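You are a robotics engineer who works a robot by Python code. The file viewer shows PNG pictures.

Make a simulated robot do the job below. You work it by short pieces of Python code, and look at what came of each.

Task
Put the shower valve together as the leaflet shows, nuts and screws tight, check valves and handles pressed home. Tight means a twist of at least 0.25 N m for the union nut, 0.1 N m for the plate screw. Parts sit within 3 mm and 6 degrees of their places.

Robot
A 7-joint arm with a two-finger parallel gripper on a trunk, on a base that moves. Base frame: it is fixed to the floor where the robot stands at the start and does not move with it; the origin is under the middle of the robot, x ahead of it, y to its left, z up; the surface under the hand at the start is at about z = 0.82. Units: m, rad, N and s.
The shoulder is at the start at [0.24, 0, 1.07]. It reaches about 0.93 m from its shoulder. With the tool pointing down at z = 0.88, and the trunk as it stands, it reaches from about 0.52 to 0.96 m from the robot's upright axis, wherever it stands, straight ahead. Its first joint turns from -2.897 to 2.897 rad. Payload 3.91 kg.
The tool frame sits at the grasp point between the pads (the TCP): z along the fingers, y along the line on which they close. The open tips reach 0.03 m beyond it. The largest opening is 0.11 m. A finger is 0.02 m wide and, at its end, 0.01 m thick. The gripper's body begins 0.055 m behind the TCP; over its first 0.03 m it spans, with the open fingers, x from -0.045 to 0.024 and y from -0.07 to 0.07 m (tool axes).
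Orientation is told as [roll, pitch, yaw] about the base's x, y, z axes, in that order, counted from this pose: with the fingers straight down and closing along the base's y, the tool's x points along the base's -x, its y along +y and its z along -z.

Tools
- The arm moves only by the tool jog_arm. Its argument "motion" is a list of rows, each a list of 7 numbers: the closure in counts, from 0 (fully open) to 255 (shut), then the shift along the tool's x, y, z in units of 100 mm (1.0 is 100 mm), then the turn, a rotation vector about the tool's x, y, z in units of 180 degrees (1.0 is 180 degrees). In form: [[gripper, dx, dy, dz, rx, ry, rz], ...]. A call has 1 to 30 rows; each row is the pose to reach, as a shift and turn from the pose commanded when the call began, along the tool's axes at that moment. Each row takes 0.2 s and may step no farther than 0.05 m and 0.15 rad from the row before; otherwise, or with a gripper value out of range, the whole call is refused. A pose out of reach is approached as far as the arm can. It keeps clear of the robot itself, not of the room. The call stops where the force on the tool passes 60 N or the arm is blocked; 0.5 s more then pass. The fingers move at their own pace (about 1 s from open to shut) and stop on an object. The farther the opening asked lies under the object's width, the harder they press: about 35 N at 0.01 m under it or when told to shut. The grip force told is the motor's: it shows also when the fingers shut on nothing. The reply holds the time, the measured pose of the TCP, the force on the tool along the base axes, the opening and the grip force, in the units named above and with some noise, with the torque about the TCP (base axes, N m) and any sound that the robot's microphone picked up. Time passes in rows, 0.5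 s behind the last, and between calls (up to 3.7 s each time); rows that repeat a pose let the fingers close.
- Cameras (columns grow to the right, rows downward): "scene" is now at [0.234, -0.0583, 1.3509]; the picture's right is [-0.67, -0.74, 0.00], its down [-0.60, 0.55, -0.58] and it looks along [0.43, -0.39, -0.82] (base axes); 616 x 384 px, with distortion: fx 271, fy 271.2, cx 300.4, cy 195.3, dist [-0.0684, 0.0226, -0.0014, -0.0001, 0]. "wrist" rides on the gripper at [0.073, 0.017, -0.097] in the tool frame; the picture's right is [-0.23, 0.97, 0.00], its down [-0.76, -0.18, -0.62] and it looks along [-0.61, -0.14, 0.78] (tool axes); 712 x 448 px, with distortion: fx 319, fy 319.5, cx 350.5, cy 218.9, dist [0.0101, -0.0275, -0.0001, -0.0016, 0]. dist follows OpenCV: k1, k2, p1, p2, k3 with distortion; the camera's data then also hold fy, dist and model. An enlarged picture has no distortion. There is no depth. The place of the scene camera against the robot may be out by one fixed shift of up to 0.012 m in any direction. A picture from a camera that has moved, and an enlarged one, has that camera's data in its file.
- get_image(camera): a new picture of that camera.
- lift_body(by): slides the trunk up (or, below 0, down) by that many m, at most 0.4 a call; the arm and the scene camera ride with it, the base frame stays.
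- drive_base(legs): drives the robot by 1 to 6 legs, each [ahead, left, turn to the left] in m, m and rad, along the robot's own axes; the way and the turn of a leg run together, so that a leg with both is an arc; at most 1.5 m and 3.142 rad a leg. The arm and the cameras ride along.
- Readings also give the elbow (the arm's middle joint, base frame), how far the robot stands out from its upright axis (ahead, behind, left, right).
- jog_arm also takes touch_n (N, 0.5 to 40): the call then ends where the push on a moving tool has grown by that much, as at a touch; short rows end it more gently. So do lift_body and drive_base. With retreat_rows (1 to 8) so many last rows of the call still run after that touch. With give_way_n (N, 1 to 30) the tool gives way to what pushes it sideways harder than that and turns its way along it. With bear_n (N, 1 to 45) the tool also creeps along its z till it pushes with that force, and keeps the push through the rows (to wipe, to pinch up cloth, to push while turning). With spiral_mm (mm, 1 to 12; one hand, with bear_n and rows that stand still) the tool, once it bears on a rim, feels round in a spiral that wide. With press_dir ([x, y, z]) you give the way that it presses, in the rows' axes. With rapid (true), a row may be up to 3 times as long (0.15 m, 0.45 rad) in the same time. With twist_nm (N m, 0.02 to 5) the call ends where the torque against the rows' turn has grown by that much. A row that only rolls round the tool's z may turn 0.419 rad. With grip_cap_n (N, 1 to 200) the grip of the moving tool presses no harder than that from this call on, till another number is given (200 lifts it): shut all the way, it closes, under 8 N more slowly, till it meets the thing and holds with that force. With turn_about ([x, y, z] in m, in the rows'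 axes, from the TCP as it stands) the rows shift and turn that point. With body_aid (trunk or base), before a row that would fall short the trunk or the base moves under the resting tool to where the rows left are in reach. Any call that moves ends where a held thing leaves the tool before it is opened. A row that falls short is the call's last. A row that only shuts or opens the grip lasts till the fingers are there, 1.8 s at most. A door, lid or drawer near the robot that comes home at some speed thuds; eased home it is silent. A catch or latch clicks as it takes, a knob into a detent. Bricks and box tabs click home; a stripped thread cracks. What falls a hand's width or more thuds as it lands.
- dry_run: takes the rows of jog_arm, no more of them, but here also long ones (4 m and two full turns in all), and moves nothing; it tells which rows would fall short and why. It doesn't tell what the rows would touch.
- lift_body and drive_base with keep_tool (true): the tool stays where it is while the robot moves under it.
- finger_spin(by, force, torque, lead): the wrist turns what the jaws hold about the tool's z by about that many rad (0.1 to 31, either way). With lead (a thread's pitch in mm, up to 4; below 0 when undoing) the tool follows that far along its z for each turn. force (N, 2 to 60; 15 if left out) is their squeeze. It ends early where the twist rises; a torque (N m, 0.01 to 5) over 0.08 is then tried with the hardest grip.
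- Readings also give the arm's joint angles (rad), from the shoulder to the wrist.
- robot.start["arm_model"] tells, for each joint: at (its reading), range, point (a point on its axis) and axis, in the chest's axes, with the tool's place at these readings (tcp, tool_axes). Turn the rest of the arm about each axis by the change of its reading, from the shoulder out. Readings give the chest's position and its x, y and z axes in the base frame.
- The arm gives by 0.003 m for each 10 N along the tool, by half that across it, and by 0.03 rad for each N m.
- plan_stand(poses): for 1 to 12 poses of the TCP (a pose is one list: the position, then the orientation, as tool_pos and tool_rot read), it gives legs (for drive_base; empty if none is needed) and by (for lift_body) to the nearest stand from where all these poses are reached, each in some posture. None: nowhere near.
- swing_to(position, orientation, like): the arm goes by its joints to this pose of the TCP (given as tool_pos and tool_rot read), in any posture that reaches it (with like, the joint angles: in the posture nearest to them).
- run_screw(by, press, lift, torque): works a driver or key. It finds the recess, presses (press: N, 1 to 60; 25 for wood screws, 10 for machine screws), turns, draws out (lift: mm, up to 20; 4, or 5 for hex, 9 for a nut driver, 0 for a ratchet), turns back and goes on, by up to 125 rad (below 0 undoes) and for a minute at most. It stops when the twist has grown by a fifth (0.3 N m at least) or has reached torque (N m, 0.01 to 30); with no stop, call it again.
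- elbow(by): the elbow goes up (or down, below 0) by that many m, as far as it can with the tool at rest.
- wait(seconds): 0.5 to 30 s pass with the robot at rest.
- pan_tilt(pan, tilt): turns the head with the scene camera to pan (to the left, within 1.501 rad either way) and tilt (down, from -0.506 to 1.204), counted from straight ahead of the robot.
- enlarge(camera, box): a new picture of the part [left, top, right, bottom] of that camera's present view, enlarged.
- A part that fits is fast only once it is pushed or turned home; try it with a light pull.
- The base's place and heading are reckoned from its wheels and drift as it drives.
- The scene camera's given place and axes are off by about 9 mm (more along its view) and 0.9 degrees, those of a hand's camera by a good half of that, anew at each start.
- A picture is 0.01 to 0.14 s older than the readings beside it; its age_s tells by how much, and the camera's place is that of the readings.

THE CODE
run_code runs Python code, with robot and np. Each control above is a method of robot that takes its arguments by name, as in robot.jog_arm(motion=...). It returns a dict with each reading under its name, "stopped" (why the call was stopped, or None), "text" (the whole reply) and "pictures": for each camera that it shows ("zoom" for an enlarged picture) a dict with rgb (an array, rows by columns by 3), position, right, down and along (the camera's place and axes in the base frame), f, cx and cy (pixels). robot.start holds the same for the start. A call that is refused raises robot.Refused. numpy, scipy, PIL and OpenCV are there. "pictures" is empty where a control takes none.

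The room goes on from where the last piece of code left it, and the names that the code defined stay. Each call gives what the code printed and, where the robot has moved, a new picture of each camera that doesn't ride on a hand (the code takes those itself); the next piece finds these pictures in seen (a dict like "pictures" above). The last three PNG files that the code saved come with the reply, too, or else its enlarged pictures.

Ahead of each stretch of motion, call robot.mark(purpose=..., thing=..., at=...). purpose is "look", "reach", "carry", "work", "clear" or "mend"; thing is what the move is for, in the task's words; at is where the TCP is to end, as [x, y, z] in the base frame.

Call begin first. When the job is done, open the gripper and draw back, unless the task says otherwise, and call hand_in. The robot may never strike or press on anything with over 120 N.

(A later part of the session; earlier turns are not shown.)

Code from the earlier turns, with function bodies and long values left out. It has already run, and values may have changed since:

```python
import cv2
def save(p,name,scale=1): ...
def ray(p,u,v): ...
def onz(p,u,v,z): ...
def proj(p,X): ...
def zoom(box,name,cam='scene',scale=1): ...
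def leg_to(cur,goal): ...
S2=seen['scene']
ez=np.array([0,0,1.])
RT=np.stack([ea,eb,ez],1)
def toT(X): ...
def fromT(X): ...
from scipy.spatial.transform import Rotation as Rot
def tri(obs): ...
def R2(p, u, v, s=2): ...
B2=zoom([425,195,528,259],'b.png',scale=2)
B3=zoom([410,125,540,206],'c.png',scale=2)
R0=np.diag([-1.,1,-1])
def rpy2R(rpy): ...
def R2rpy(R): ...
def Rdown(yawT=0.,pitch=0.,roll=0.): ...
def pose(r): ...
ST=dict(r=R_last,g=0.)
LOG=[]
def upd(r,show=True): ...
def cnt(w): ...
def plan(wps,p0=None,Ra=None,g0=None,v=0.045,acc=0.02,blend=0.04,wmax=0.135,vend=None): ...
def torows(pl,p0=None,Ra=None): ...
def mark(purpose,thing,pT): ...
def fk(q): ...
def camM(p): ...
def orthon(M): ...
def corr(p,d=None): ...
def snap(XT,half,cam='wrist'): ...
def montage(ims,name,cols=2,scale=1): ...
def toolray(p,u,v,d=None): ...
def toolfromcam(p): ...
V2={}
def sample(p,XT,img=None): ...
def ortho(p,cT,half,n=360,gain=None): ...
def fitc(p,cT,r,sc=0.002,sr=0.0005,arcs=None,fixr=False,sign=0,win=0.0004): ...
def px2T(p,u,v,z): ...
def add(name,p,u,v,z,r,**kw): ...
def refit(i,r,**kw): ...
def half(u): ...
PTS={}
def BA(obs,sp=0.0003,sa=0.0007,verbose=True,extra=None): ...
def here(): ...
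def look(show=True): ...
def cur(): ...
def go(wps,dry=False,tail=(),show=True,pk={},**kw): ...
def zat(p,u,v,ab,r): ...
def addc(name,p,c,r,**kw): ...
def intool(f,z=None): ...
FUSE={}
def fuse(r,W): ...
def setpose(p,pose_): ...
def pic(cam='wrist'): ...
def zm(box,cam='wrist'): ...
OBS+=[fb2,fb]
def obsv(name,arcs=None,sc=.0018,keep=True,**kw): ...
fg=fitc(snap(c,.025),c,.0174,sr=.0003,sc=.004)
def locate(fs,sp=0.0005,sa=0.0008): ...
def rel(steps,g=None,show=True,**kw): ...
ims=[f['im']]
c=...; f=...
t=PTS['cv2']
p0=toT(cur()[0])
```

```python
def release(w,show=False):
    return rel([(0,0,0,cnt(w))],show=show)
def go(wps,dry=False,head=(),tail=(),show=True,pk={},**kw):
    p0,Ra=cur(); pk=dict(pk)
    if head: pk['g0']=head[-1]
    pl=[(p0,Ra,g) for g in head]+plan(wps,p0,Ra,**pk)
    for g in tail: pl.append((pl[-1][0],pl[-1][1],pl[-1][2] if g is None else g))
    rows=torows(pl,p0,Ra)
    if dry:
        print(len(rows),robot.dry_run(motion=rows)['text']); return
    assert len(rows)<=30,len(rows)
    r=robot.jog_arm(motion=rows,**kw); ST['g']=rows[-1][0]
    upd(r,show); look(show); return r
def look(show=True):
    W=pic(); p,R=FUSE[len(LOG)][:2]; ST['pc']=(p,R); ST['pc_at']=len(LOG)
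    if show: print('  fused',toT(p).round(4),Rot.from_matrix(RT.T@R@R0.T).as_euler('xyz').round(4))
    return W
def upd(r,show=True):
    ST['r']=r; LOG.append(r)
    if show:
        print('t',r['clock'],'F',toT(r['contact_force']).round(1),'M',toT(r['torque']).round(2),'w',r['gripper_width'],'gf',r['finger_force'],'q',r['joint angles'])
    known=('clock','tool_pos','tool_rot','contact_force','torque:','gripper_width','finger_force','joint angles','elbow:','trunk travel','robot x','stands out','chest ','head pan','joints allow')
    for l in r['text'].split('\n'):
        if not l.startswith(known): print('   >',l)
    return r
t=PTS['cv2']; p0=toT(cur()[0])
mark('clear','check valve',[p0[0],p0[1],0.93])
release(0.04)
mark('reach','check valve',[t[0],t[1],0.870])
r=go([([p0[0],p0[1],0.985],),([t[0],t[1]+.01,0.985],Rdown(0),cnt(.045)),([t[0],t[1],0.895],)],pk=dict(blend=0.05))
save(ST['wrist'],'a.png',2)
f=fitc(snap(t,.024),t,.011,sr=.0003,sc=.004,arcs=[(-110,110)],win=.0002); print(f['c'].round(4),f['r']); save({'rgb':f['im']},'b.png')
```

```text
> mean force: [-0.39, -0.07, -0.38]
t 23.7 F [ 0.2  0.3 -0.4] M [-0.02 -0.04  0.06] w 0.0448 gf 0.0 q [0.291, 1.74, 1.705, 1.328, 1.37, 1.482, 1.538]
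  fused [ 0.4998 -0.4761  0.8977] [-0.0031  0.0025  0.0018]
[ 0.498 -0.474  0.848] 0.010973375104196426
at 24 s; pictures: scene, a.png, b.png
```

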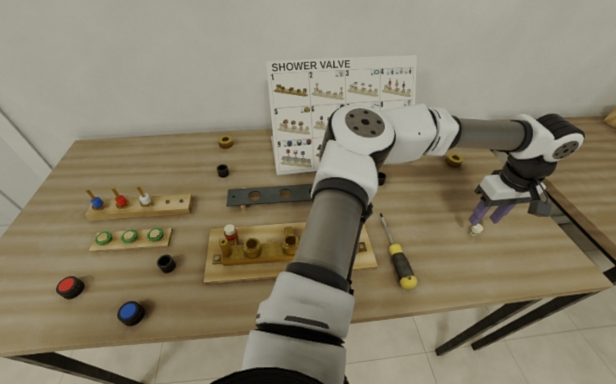

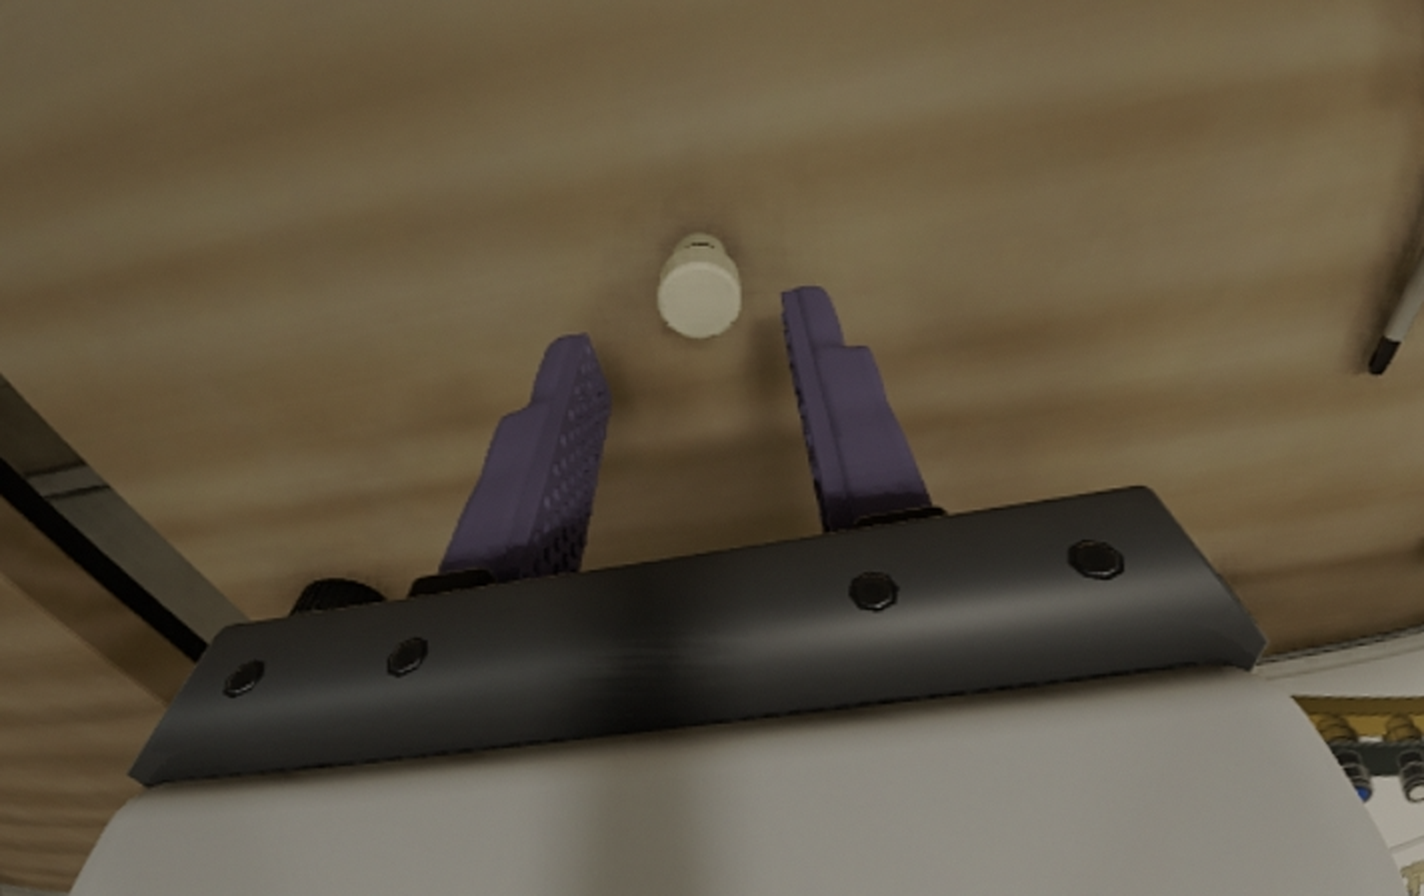

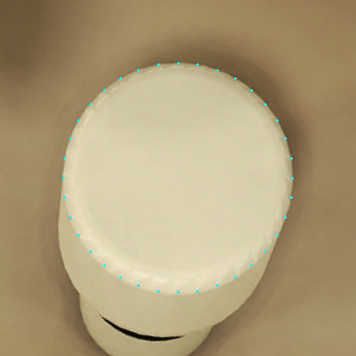

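```python
c=f['c']; PTS['cv2']=c
r=go([([c[0],c[1],0.870],None,cnt(0.034))],tail=(cnt(0.011),),pk=dict(acc=0.01))
def held(z,r_,arcs,box=(290,140,408,214),sc=.002,**kw):
    V=zm(box); pt,Rt=FUSE[len(LOG)][:2]
    f=fitc(V,toT(pt+Rt@[0,0,z]),r_,sr=.0003,sc=sc,arcs=arcs,win=.0002,**kw); print('  held r',round(f['r'],5),'in tool',intool(f).round(4)); return f
fh=held(.022,.011,[(-60,50),(140,220)])
assert 0.019<r['gripper_width']<0.022
t=PTS['inl_b']; p0=toT(cur()[0])
mark('carry','check valve',[t[0],t[1],0.897])
r=go([([p0[0],p0[1],0.965],),([t[0]+.003,t[1]-0.005,0.965],Rdown(0)),([t[0],t[1],0.922],)])
fs=[obsv('boss_r'),obsv('post_r')]
locate(fs); print((toT(ST['pc'][0])-PTS['inl_b']).round(4))
save(ST['wrist'],'a.png',2); montage([f['im'] for f in fs+[fh]],'b.png',4)
```

```text
t 25.4 F [-0.2  0.4 -0.3] M [ 0.04 -0.06 -0.02] w 0.0203 gf 34.3 q [0.288, 1.705, 1.733, 1.347, 1.4, 1.442, 1.525]
  fused [ 0.4981 -0.474   0.869 ] [-0.0016  0.0037  0.0001]
  held r 0.01123 in tool [-0.0009 -0.0003  0.022 ]
t 28.3 F [-0.1  0.3  0.9] M [-0.    0.02  0.  ] w 0.0203 gf 33.8 q [-0.625, 1.812, 1.557, 2.059, 1.351, 1.471, 1.714]
  fused [ 0.5372 -0.1536  0.923 ] [ 0.0011 -0.0005  0.0002]
boss_r d(mm) [0.37 0.64 0.  ] r 10.95 err 0.009
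post_r d(mm) [0.18 0.74 0.  ] r 4.09 err 0.004
  located [ 0.5369 -0.1543  0.9231] shift mm [-0.29 -0.65  0.13] cost 3.1
[-0.001  -0.0007  0.0598]
at 28 s; pictures: scene, a.png, b.png
```

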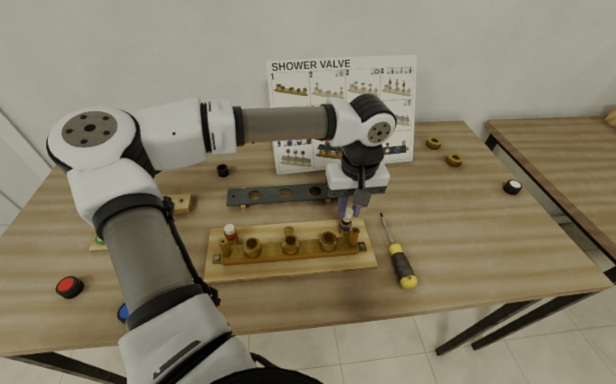

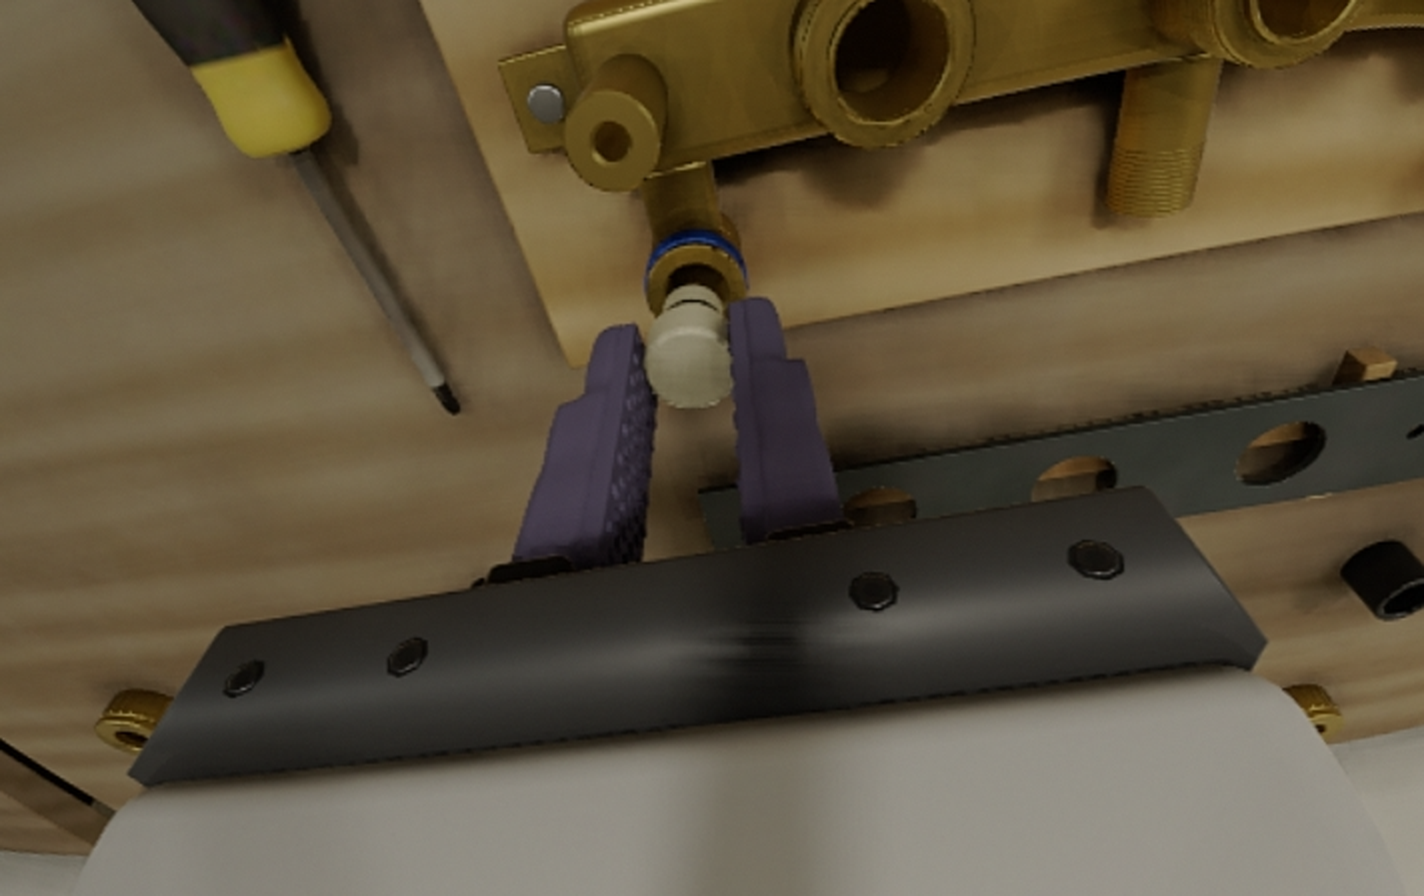

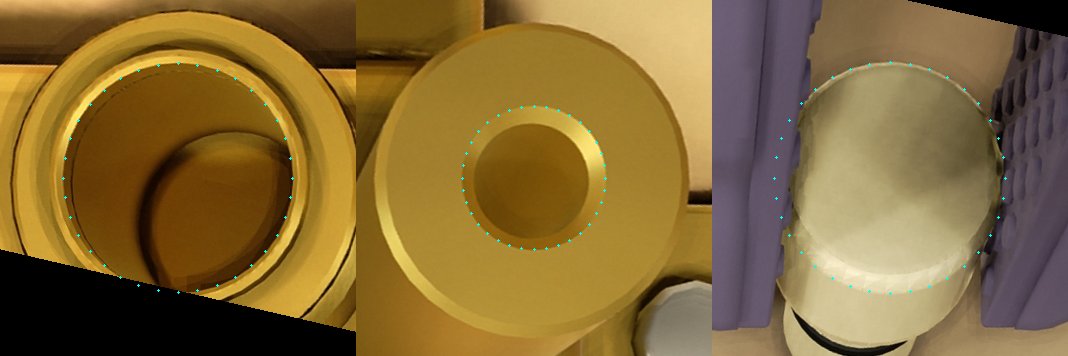

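```python
BA(OBS,sp=0.0005,sa=0.0008,verbose=False); locate(fs)
t=PTS['inl_b']+[-0.0004,0.0002,0]
mark('work','check valve',[t[0],t[1],0.896])
r=go([([t[0],t[1],0.916],),([t[0],t[1],0.889],)],pk=dict(v=0.004,acc=0.004,blend=0.002),touch_n=15)
save(zm([260,100,440,213]),'a.png',2)
if 'snap' in r['text']:
    fz=toT(r['contact_force'])[2]; d=(max(fz,0)+4.5)*0.0003
    r=rel([(0,0,d/2),(0,0,d),(0,0,d)])
```

```text
cost 31.487341409787625 72
wrist [ 2.11  0.54 -7.3  -3.36  0.55 -1.46] [0.22 0.46 0.7  2.1  1.33 1.29]
scene [ 9.93 -1.3  10.23 -7.35 22.17  2.92] [2.49 1.58 0.77 2.84 4.27 1.51]
finger [ 9.52  0.58 30.06]
blue [0.3901 0.2954 0.8434] [0.6  0.56 1.31]
boss_c [ 0.4893 -0.0221  0.8841] [0.39 0.32 0.76]
boss_l [0.4904 0.0578 0.8841] [0.37 0.24 0.77]
boss_r [ 0.4884 -0.1022  0.8841] [0.44 0.41 0.77]
cv1 [0.3934 0.181  0.8481] [0.45 0.29 1.05]
g1 [0.5696 0.4064 0.84  ] [0.82 0.64 1.13]
g3 [0.5687 0.2869 0.8391] [0.7  0.47 1.09]
inl_b [ 0.5379 -0.1529  0.8633] [0.6  0.65 0.92]
inl_r [0.5412 0.1072 0.8633] [0.53 0.28 0.92]
post_l [0.4911 0.1128 0.8992] [0.38 0.21 0.79]
post_r [ 0.4878 -0.1573  0.8992] [0.49 0.49 0.8 ]
red [0.4533 0.4342 0.8479] [0.79 1.03 1.48]
stop 0 [-0.17 -0.11  0.17  0.13  0.1   0.  ]
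stop 1 [ 0.33 -0.31 -0.    0.   -0.46  0.03]
stop 2 [-0.2  -0.01  0.08 -0.01 -0.13 -0.18]
stop 3 [ 0.53  0.26 -0.33 -0.18  0.78 -0.23]
stop 4 [-0.05 -0.23  0.13  0.09  0.03  0.12]
stop 5 [-0.36  0.42 -0.01 -0.09 -0.21  0.03]
stop 11 [-0.09 -0.1  -0.03  0.06  0.01 -0.11]
  located [ 0.5371 -0.1537  0.9229] shift mm [-0.12 -0.07 -0.05] cost 0.5
t 30.9 F [0.4 1.  4.6] M [-0.07  0.05 -0.01] w 0.0203 gf 34.0 q [-0.621, 1.778, 1.613, 2.07, 1.407, 1.435, 1.705]
   > heard: snap
   > stopped in row 9: the force on the tool changed by as much as was asked; the commanded pose now lies on the row's line, as far along as the tool got
  fused [ 0.5373 -0.1531  0.8955] [-0.0016 -0.0002 -0.0002]
t 31.6 F [-0.1 -2.4 -4.5] M [-0.14 -0.01  0.  ] w 0.0203 gf 34.4 q [-0.623, 1.778, 1.611, 2.072, 1.405, 1.435, 1.707]
  fused [ 0.5372 -0.1531  0.8956] [-0.0023  0.0007 -0.0011]
at 32 s; pictures: scene, a.png
```

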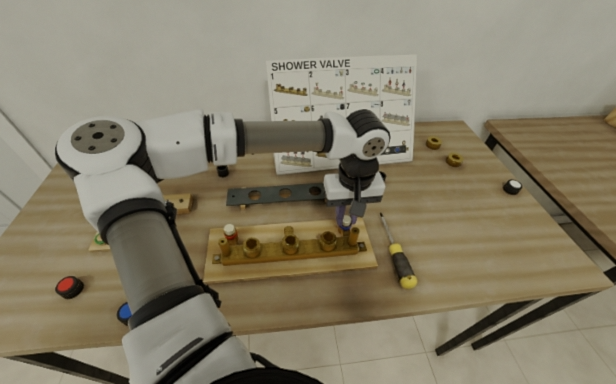

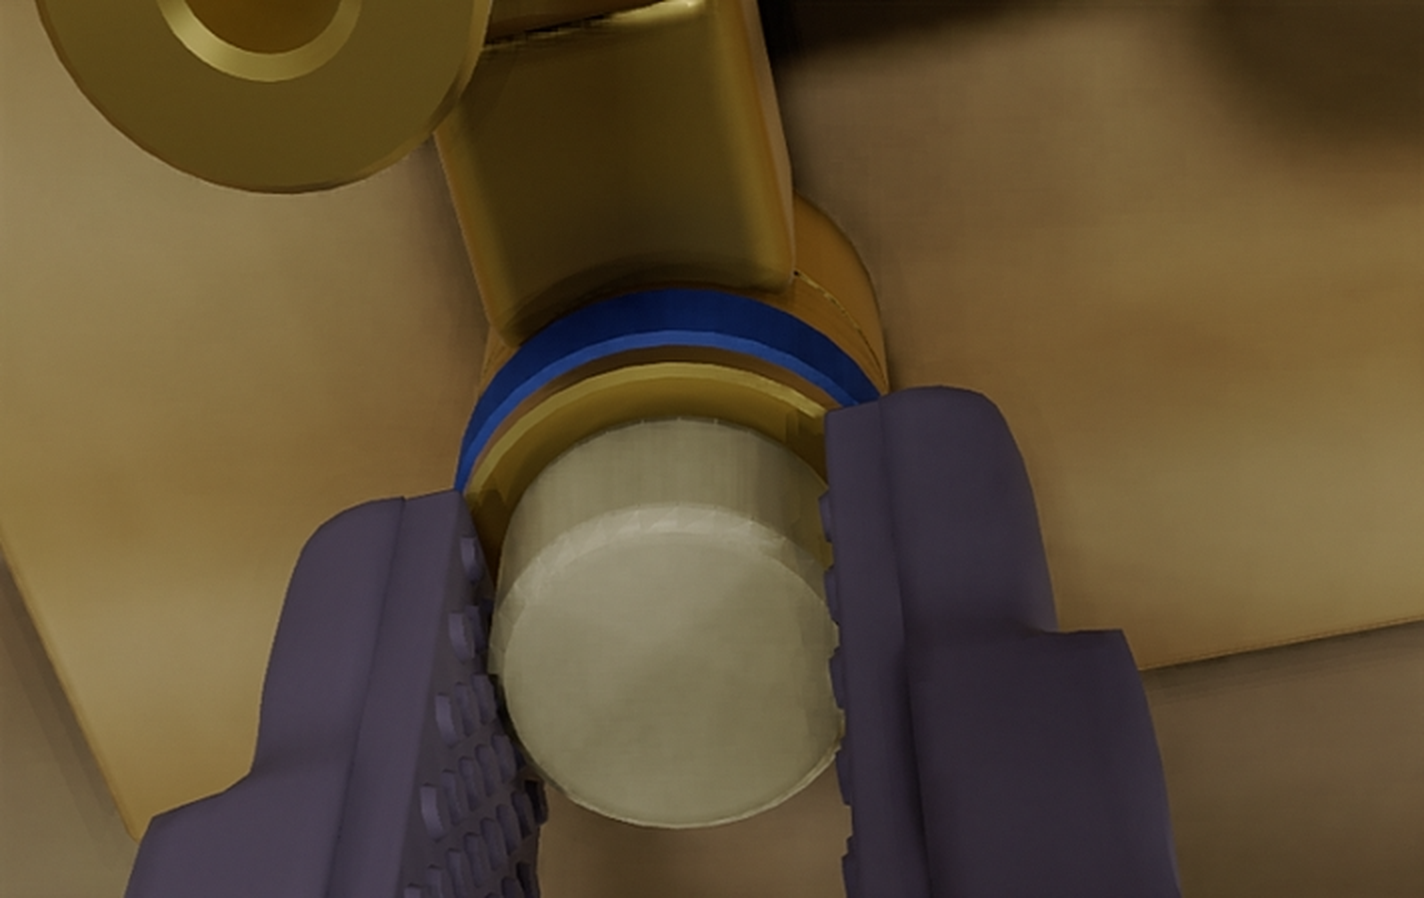

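```python
def side(p,ab,r,z0,z1,half=None,res=0.00008):
    """picture mapped on the near side of an upright cylinder about ab, with a height scale in mm"""
    q=corr(p); o=toT(q['position']); n=np.append(o[:2]-np.array(ab[:2]),0); n/=np.linalg.norm(n); e=np.cross(ez,n)
    half=half or r*1.25; xs=np.arange(-half,half,res); zs=np.arange(z1,z0,-res); X,Z=np.meshgrid(xs,zs)
    D=np.sqrt(np.maximum(r*r-X*X,0)); P=np.array([ab[0],ab[1],0])+X[...,None]*e+D[...,None]*n+Z[...,None]*ez
    im=np.nan_to_num(sample(q,P)); im=np.ascontiguousarray(np.clip(im*min(230/max(np.percentile(im,99.5),1),4),0,255).astype(np.uint8))
    for zz in np.arange(np.ceil(z0*1000),z1*1000):
        y=int(round((z1-zz/1000)/res)); x=im.shape[1]//2; L=14 if zz%5==0 else 5
        cv2.line(im,(x-L,y),(x+L,y),(0,255,255),1)
        if zz%5==0: cv2.putText(im,'%d'%zz,(x+18,y+4),cv2.FONT_HERSHEY_SIMPLEX,.4,(0,255,255),1)
    return im
bc=[f for f in OBS if f['name']=='boss_c' and f['p']['cam']=='wrist'][1]
montage([side(fg['p'],PTS['g3'],.0175,.815,.85),side(V2['g'],PTS['g1'],.0175,.815,.85),side(bc['p'],PTS['boss_c'],.018,.85,.89),side(bc['p'],PTS['boss_c'],.012,.86,.89),
  ortho(fg['p'],PTS['g3'],.022,440),ortho([f for f in OBS if f['name']=='boss_r'][-1]['p'],PTS['boss_r']-[0,0,.004],.022,440)],'a.png',3)
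```

```text
at 32 s; pictures: a.png
```

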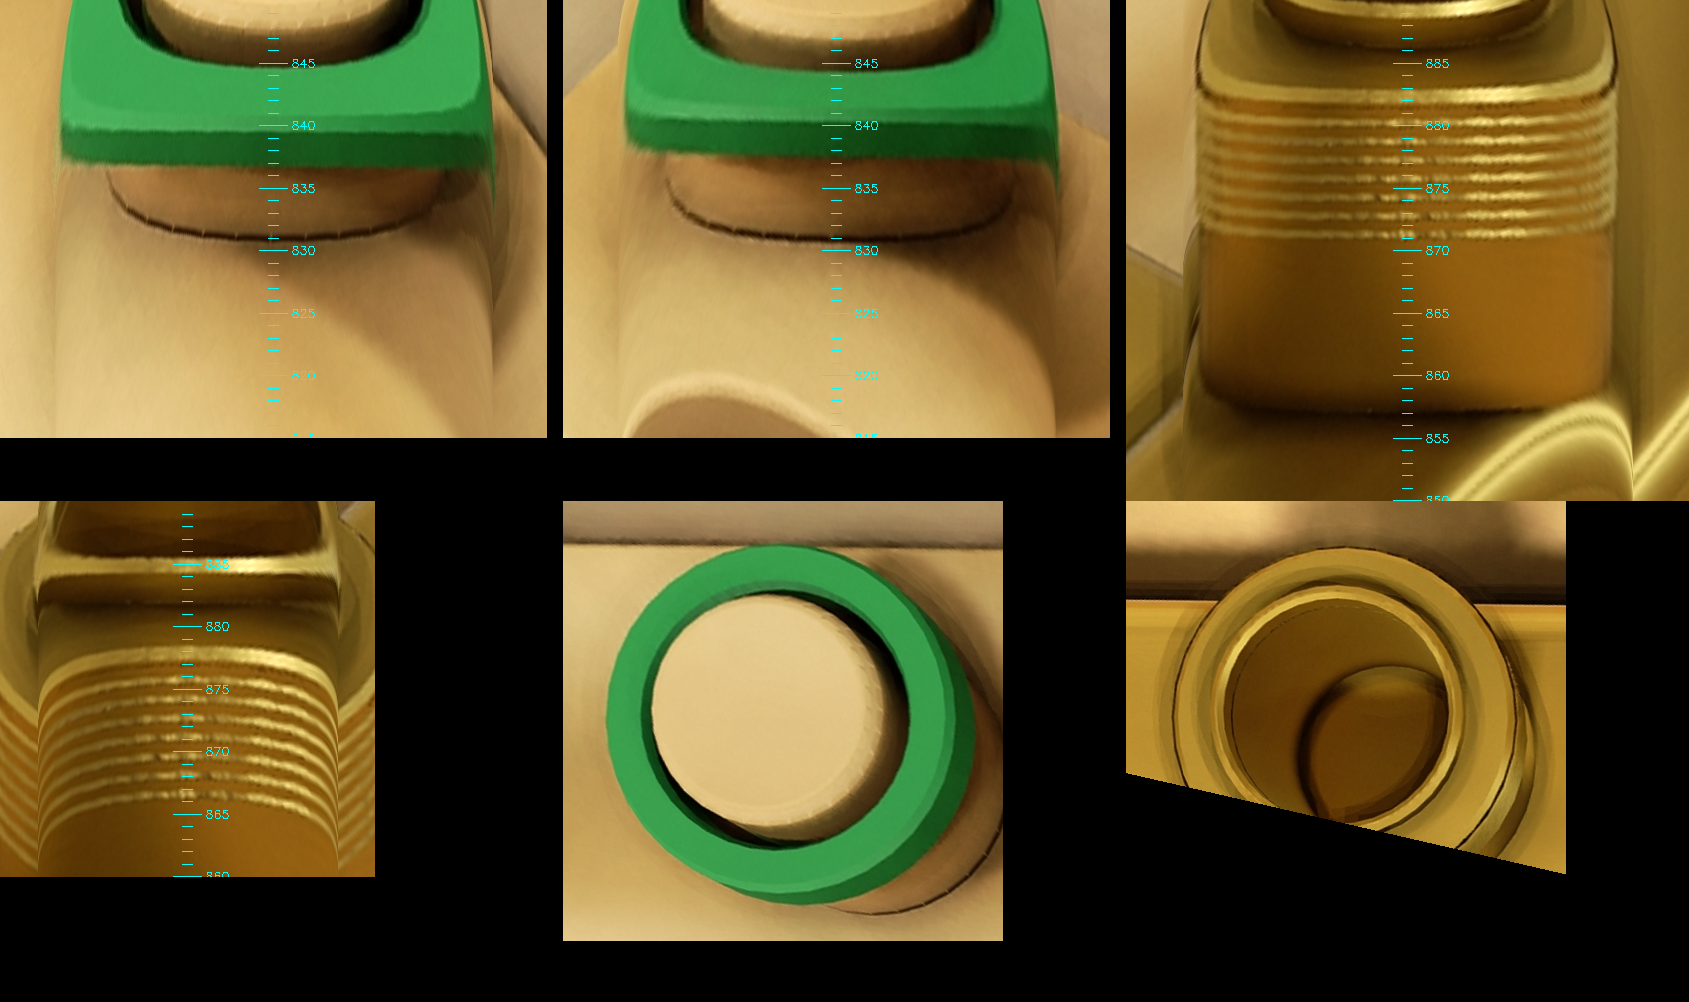

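```python
PTS['g2']=(PTS['g1']+PTS['g3'])/2
for k in ('g1','g2','g3'): PTS[k][2]=0.8396
t=PTS['g3']; p0=toT(cur()[0])
mark('clear','check valve',[p0[0],p0[1],0.93])
release(0.04)
mark('reach','gasket',[t[0],t[1],0.866])
r=go([([p0[0],p0[1],0.975],),([t[0],t[1]-.005,0.975],Rdown(0),cnt(.05)),([t[0],t[1],0.888],)],pk=dict(blend=0.045))
save(ST['wrist'],'a.png',2)
f=fitc(snap(t,.026),t,.0174,sr=.0003,sc=.003,arcs=[(-60,60),(130,230)],win=.0002); print(f['c'].round(4),f['r'])
montage([f['im'],side(f['p'],f['c'],.0175,.82,.85)],'b.png')
```

```text
> mean force: [-0.45, -0.09, -0.05]
t 36.3 F [-0.6  0.3 -0.2] M [ 0.02 -0.01 -0.01] w 0.0503 gf 0.0 q [-1.477, 1.604, 1.529, 1.817, 1.529, 1.602, 2.791]
  fused [0.5677 0.2874 0.8917] [-0.0001 -0.001   0.0059]
[0.5689 0.2864 0.8396] 0.01750365281680608
at 36 s; pictures: scene, a.png, b.png
```

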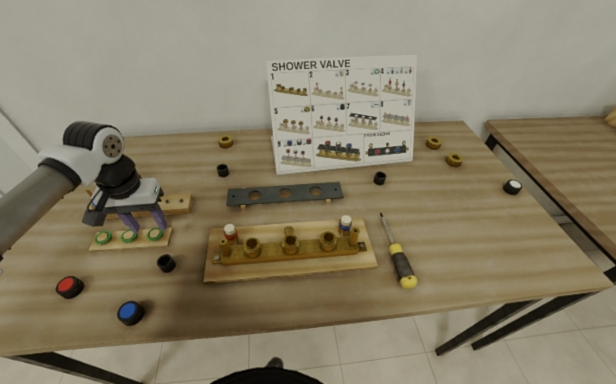

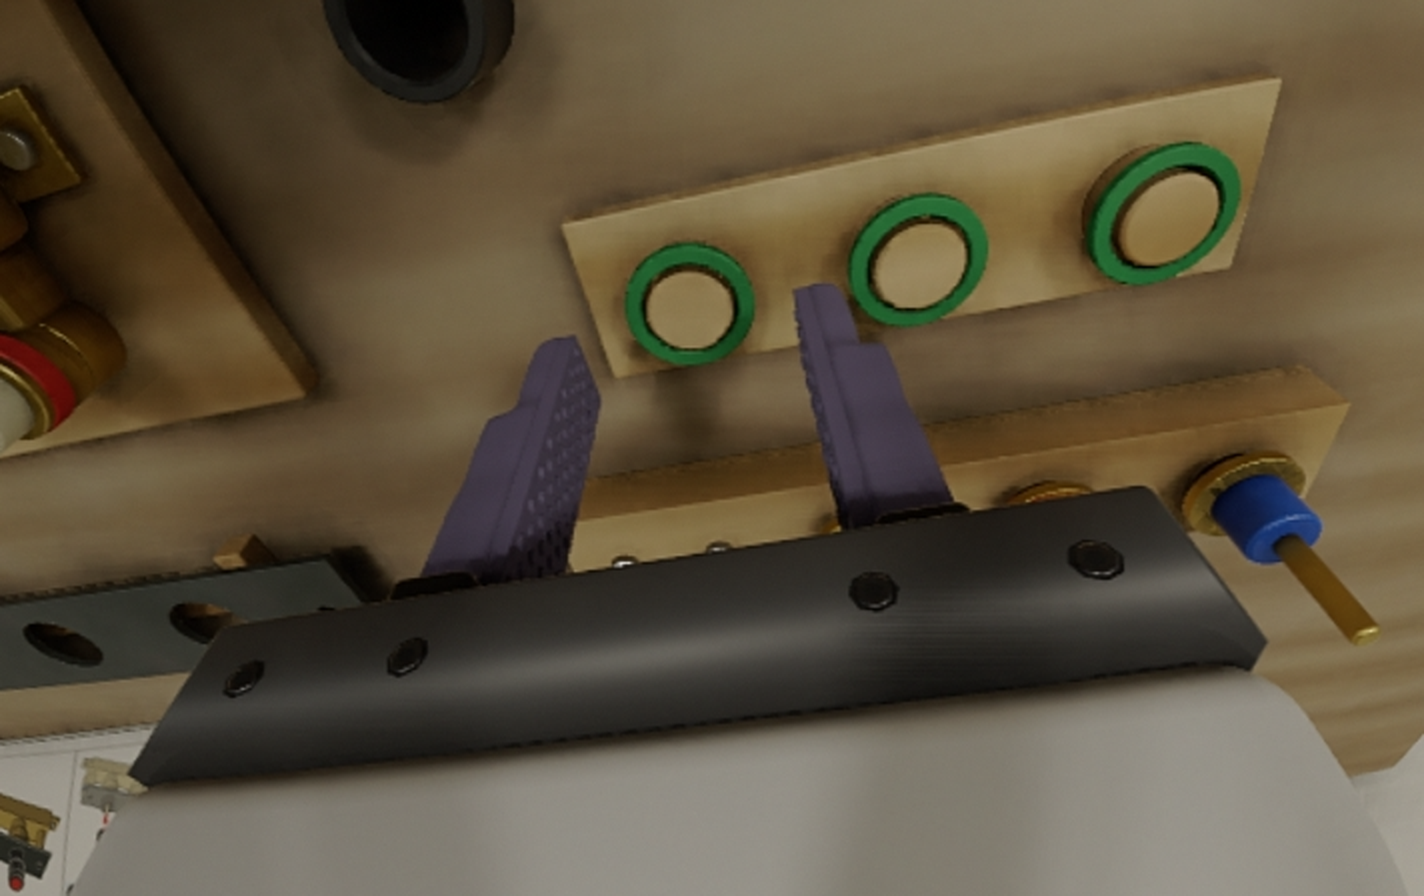

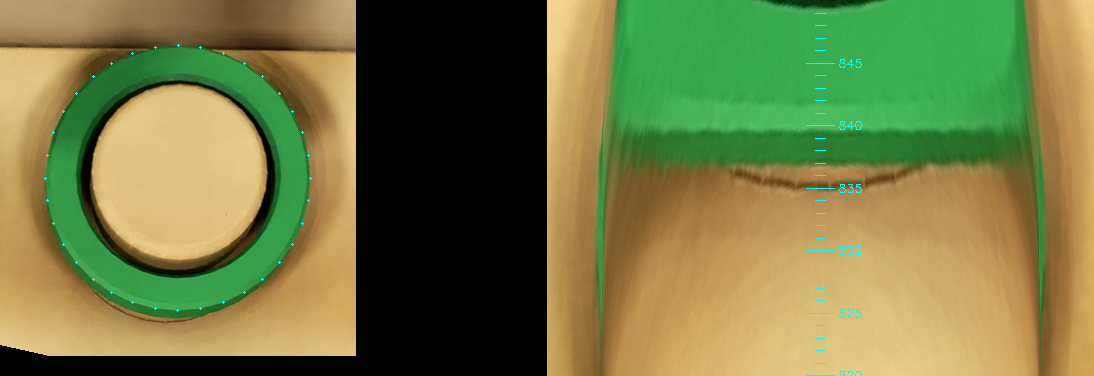

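```python
PTS['g3']=f['c']
for k in ('g1','g2'):
    g_=fitc(snap(PTS[k],.026),PTS[k],.0175,sr=.0002,sc=.003,win=.0002); print(k,g_['c'].round(4),g_['r']); PTS[k]=g_['c']
c=PTS['g3']
r=go([([c[0],c[1],0.8658],None,cnt(0.044))],tail=(cnt(0.029),),pk=dict(acc=0.01))
fh=held(.0262,.0175,[(-50,50),(135,225)],box=(275,125,423,218))
save(fh['p'],'a.png',2); save({'rgb':fh['im']},'b.png')
```

```text
g1 [0.5703 0.4065 0.8396] 0.01747586540252768
g2 [0.5696 0.3464 0.8396] 0.017482811085774232
t 38.0 F [ 0.3 -0.3 -0.1] M [ 0.03 -0.    0.  ] w 0.0341 gf 16.7 q [-1.475, 1.574, 1.573, 1.819, 1.567, 1.569, 2.793]
  fused [0.5682 0.2867 0.8653] [-0.0004  0.0018  0.0021]
  held r 0.01758 in tool [-0.0007 -0.0003  0.0262]
at 38 s; pictures: scene, a.png, b.png
```

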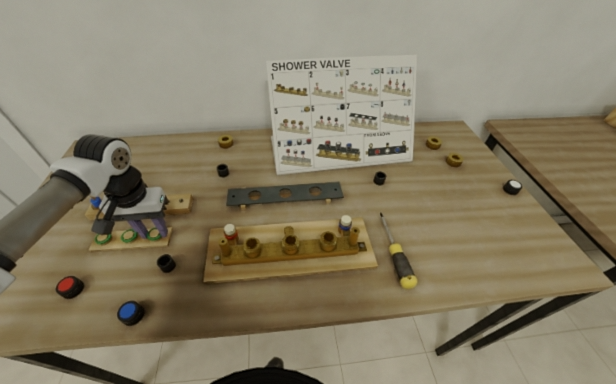

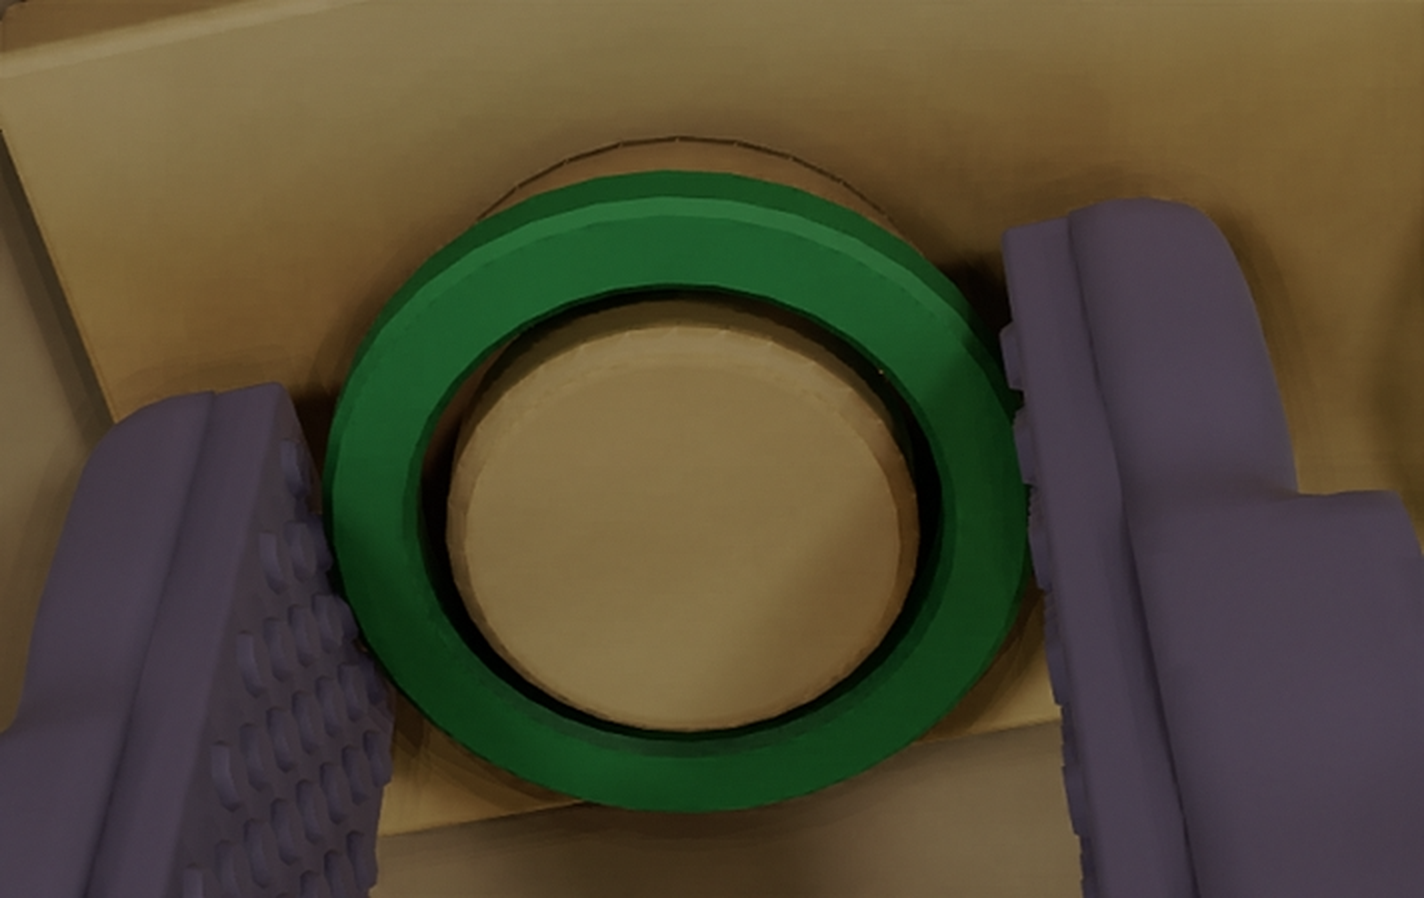

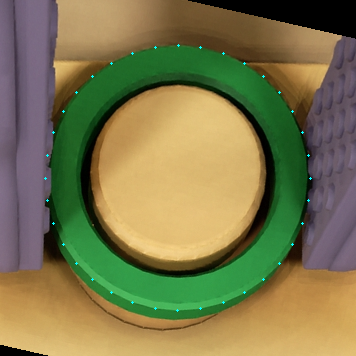

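```python
def offT(h):
    """offset of a held thing's point (tool frame) in T axes"""
    return toT(cur()[1]@np.array(h))
hg=intool(fh,.0175); print(hg)
t=PTS['boss_r']; p0=toT(cur()[0])
mark('carry','gasket',[t[0],t[1],0.911])
r=go([([p0[0],p0[1],0.965],),([t[0],t[1]+.003,0.965],Rdown(0)),([t[0],t[1],0.924],)],pk=dict(blend=0.035))
fs=[obsv('boss_c'),obsv('post_r')]
locate(fs)
fh=held(.0256,.0175,[(-50,50),(135,225)],box=(275,125,423,218)); hg=intool(fh,.0175)
print('ring - boss',(toT(cur()[0])+offT(hg)-t).round(4))
save(ST['wrist'],'a.png',2); montage([f['im'] for f in fs+[fh]],'b.png',4); save(fh['p'],'c.png',2)
```

```text
[-0.00035144 -0.00018887  0.02564017]
t 41.2 F [ 0.4 -0.4 -0.1] M [-0.02 -0.02  0.02] w 0.0341 gf 16.1 q [-0.81, 1.808, 1.508, 2.271, 1.347, 1.466, 1.681]
  fused [ 0.4884 -0.1037  0.9223] [-0.0001  0.0008  0.0032]
boss_c d(mm) [ 0.19 -0.35  0.  ] r 10.93 err 0.009
post_r d(mm) [ 0.18 -0.03  0.  ] r 4.01 err 0.029
  located [ 0.4881 -0.1035  0.9226] shift mm [-0.33  0.2   0.26] cost 1.0
  held r 0.01749 in tool [-0.0004 -0.0002  0.0256]
ring - boss [ 0.0001 -0.0015  0.0128]
at 41 s; pictures: scene, a.png, b.png, c.png
```

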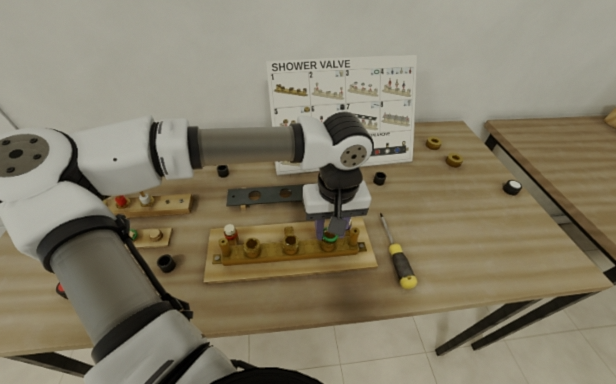

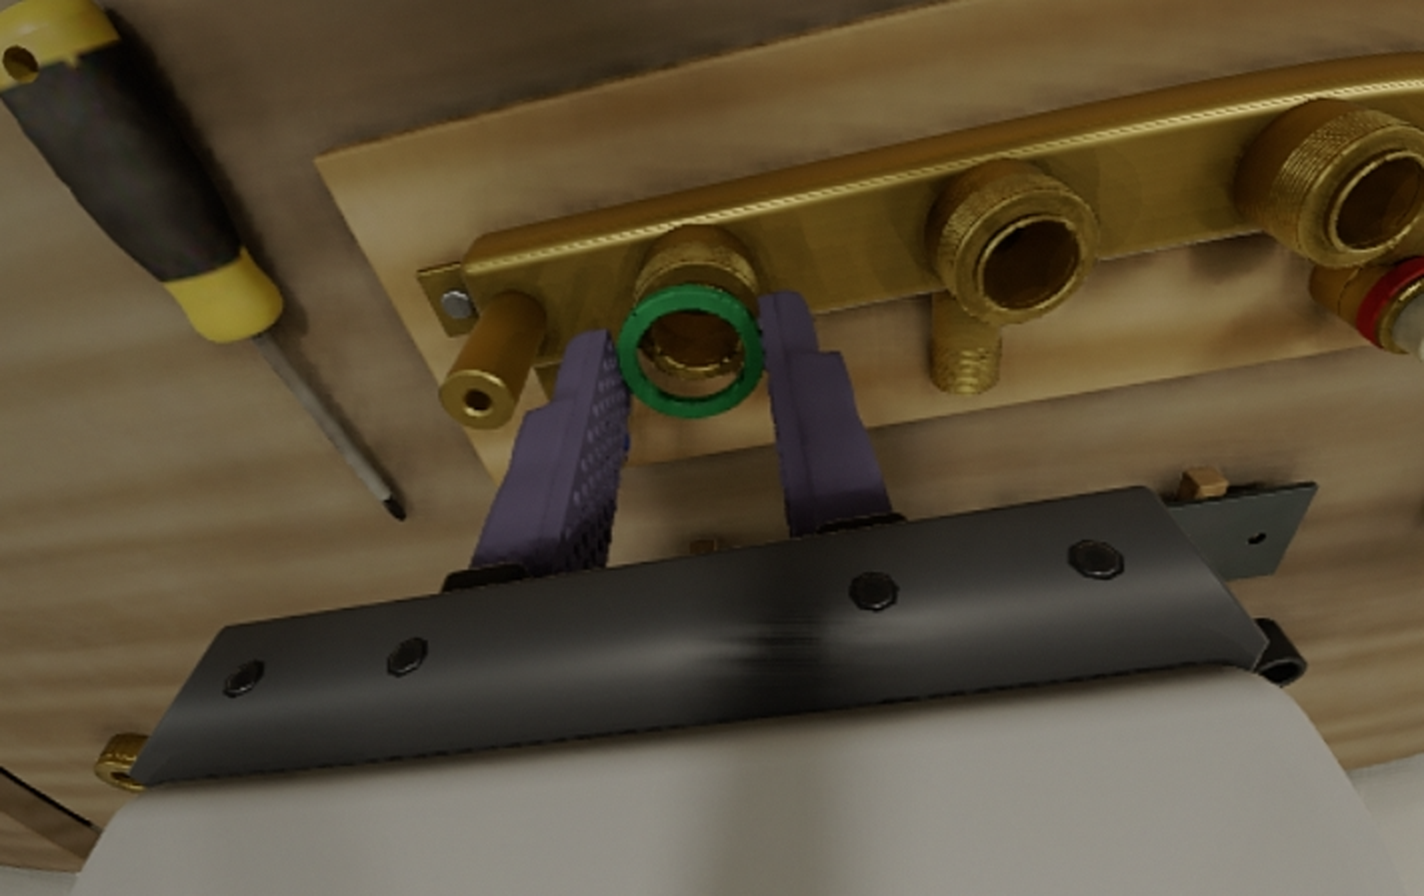

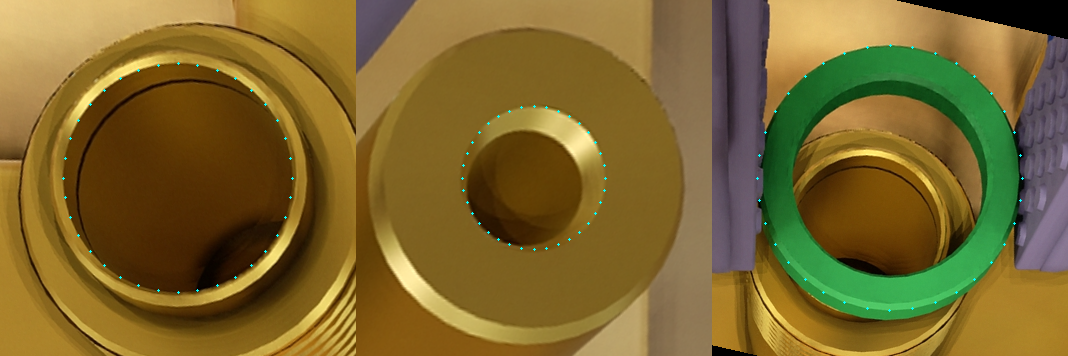

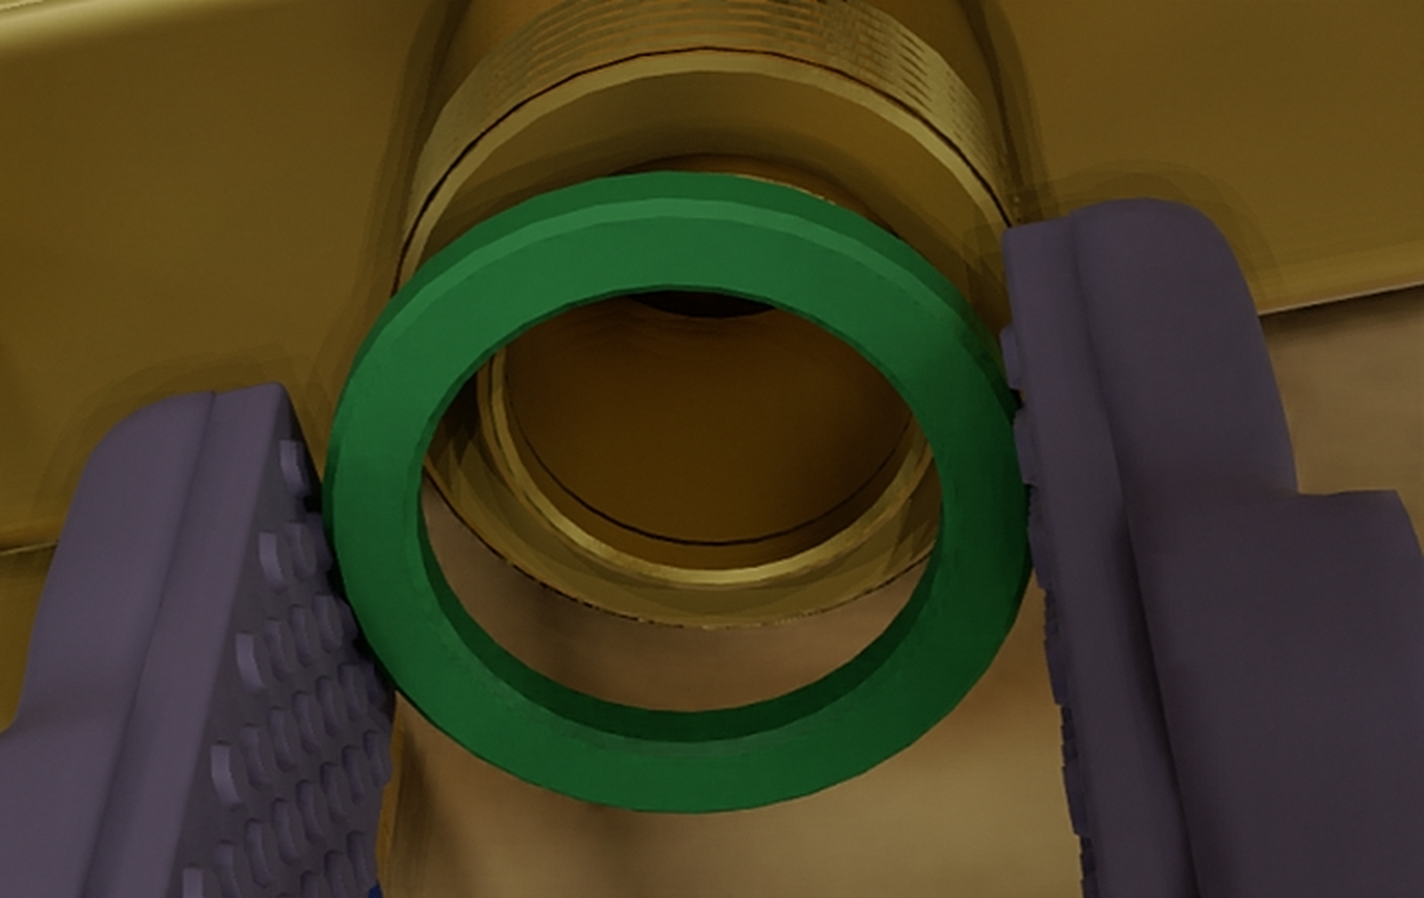

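```python
def seat(t,h,z_mid,z_end,touch,v=0.003):
    o=offT(h); a,b=t[0]-o[0],t[1]-o[1]
    return go([([a,b,z_mid],),([a,b,z_end],)],pk=dict(v=v,acc=v,blend=0.002),touch_n=touch)
r=seat(t,hg,0.918,0.9085,2.5)
fs=[obsv('boss_c',keep=False),obsv('post_r',keep=False)]; locate(fs)
print('ring - boss',(toT(cur()[0])+offT(hg)-t).round(4))
save(zm([275,125,423,218]),'a.png',2)
```

```text
t 42.9 F [ 0.4 -0.7  0. ] M [-0.03 -0.01  0.01] w 0.0341 gf 16.7 q [-0.813, 1.798, 1.531, 2.276, 1.372, 1.454, 1.682]
   > stopped in row 6: the force on the tool changed by as much as was asked; the commanded pose now lies on the row's line, as far along as the tool got
  fused [ 0.4883 -0.1013  0.9123] [-0.0002  0.0001  0.0018]
boss_c d(mm) [-0.71 -0.58  0.  ] r 10.91 err 0.018
post_r d(mm) [-0.92  0.3   0.  ] r 4.03 err 0.021
  located [ 0.4887 -0.101   0.913 ] shift mm [0.34 0.23 0.75] cost 3.2
ring - boss [0.0007 0.001  0.0032]
at 43 s; pictures: scene, a.png
```

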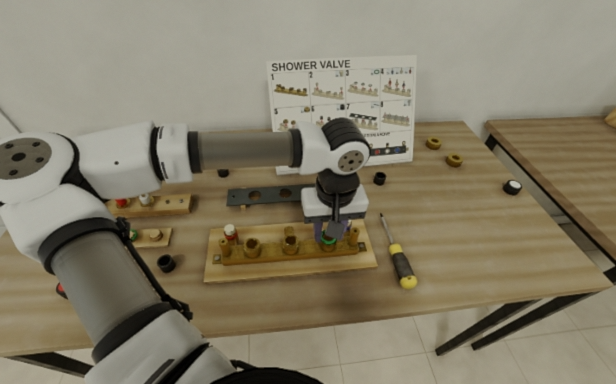

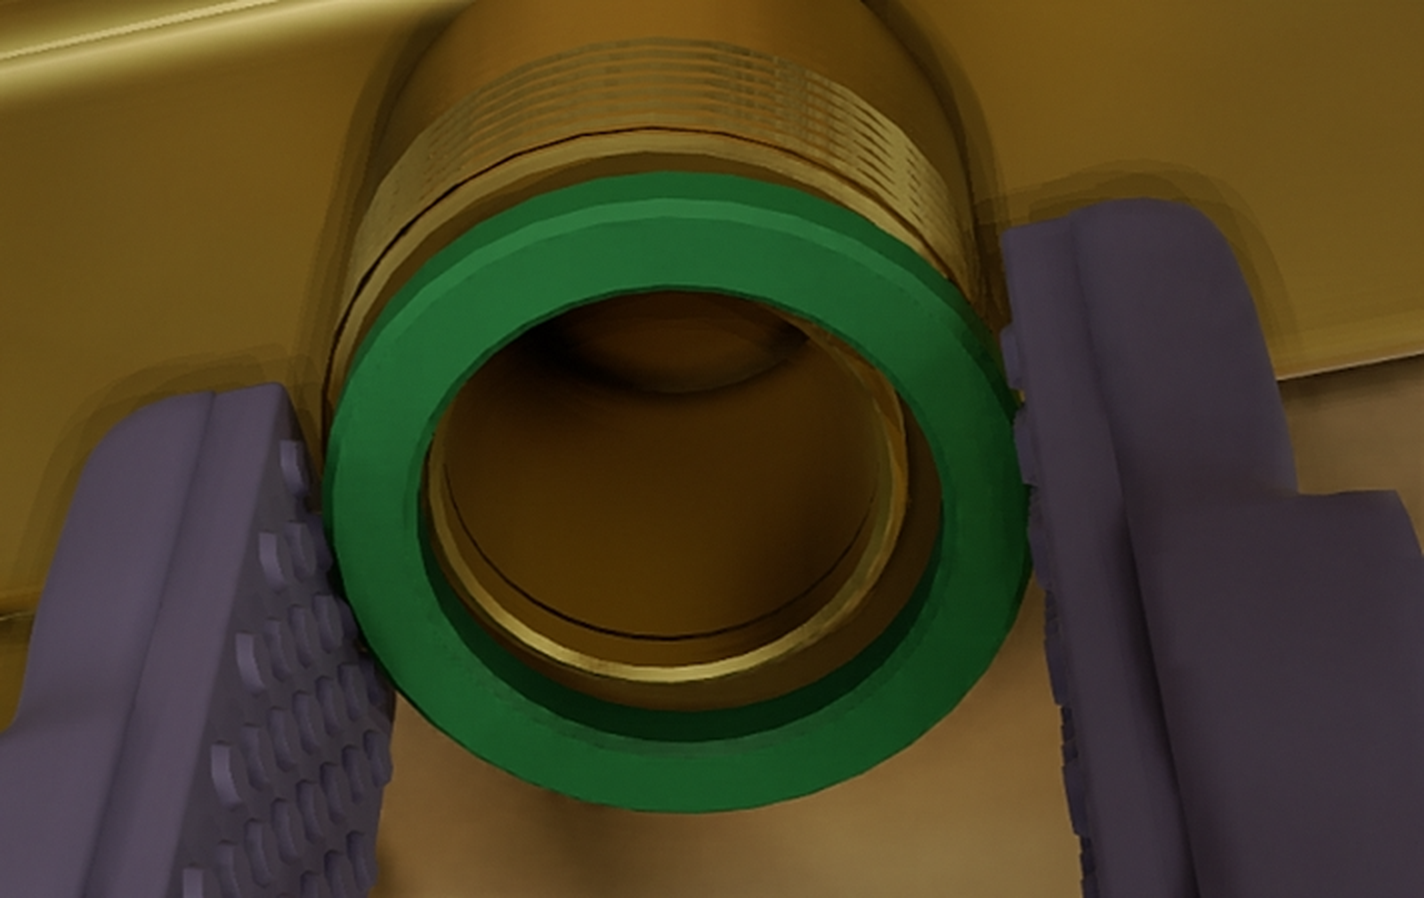

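```python
r=seat(t+[0.0001,0.0002,0],hg,0.9130,0.9080,2.5,v=0.002)
fs=[obsv('boss_c',keep=False),obsv('post_r',keep=False)]; locate(fs)
print('ring - boss',(toT(cur()[0])+offT(hg)-t).round(4))
save(zm([275,125,423,218]),'a.png',2)
```

```text
t 44.4 F [-0.2 -0.  -0.3] M [-0.   -0.01  0.  ] w 0.0341 gf 16.3 q [-0.81, 1.794, 1.539, 2.281, 1.379, 1.45, 1.676]
   > stopped in row 4: the force on the tool changed by as much as was asked; the commanded pose now lies on the row's line, as far along as the tool got
  fused [ 0.4868 -0.1025  0.9092] [0.0002 0.0005 0.0006]
boss_c d(mm) [-0.8  -0.85  0.  ] r 10.9 err 0.013
post_r d(mm) [-1.15  0.01  0.  ] r 4.03 err 0.016
  located [ 0.4873 -0.102   0.9099] shift mm [0.5  0.52 0.71] cost 5.4
ring - boss [-0.0007  0.0001  0.0002]
at 44 s; pictures: scene, a.png
```

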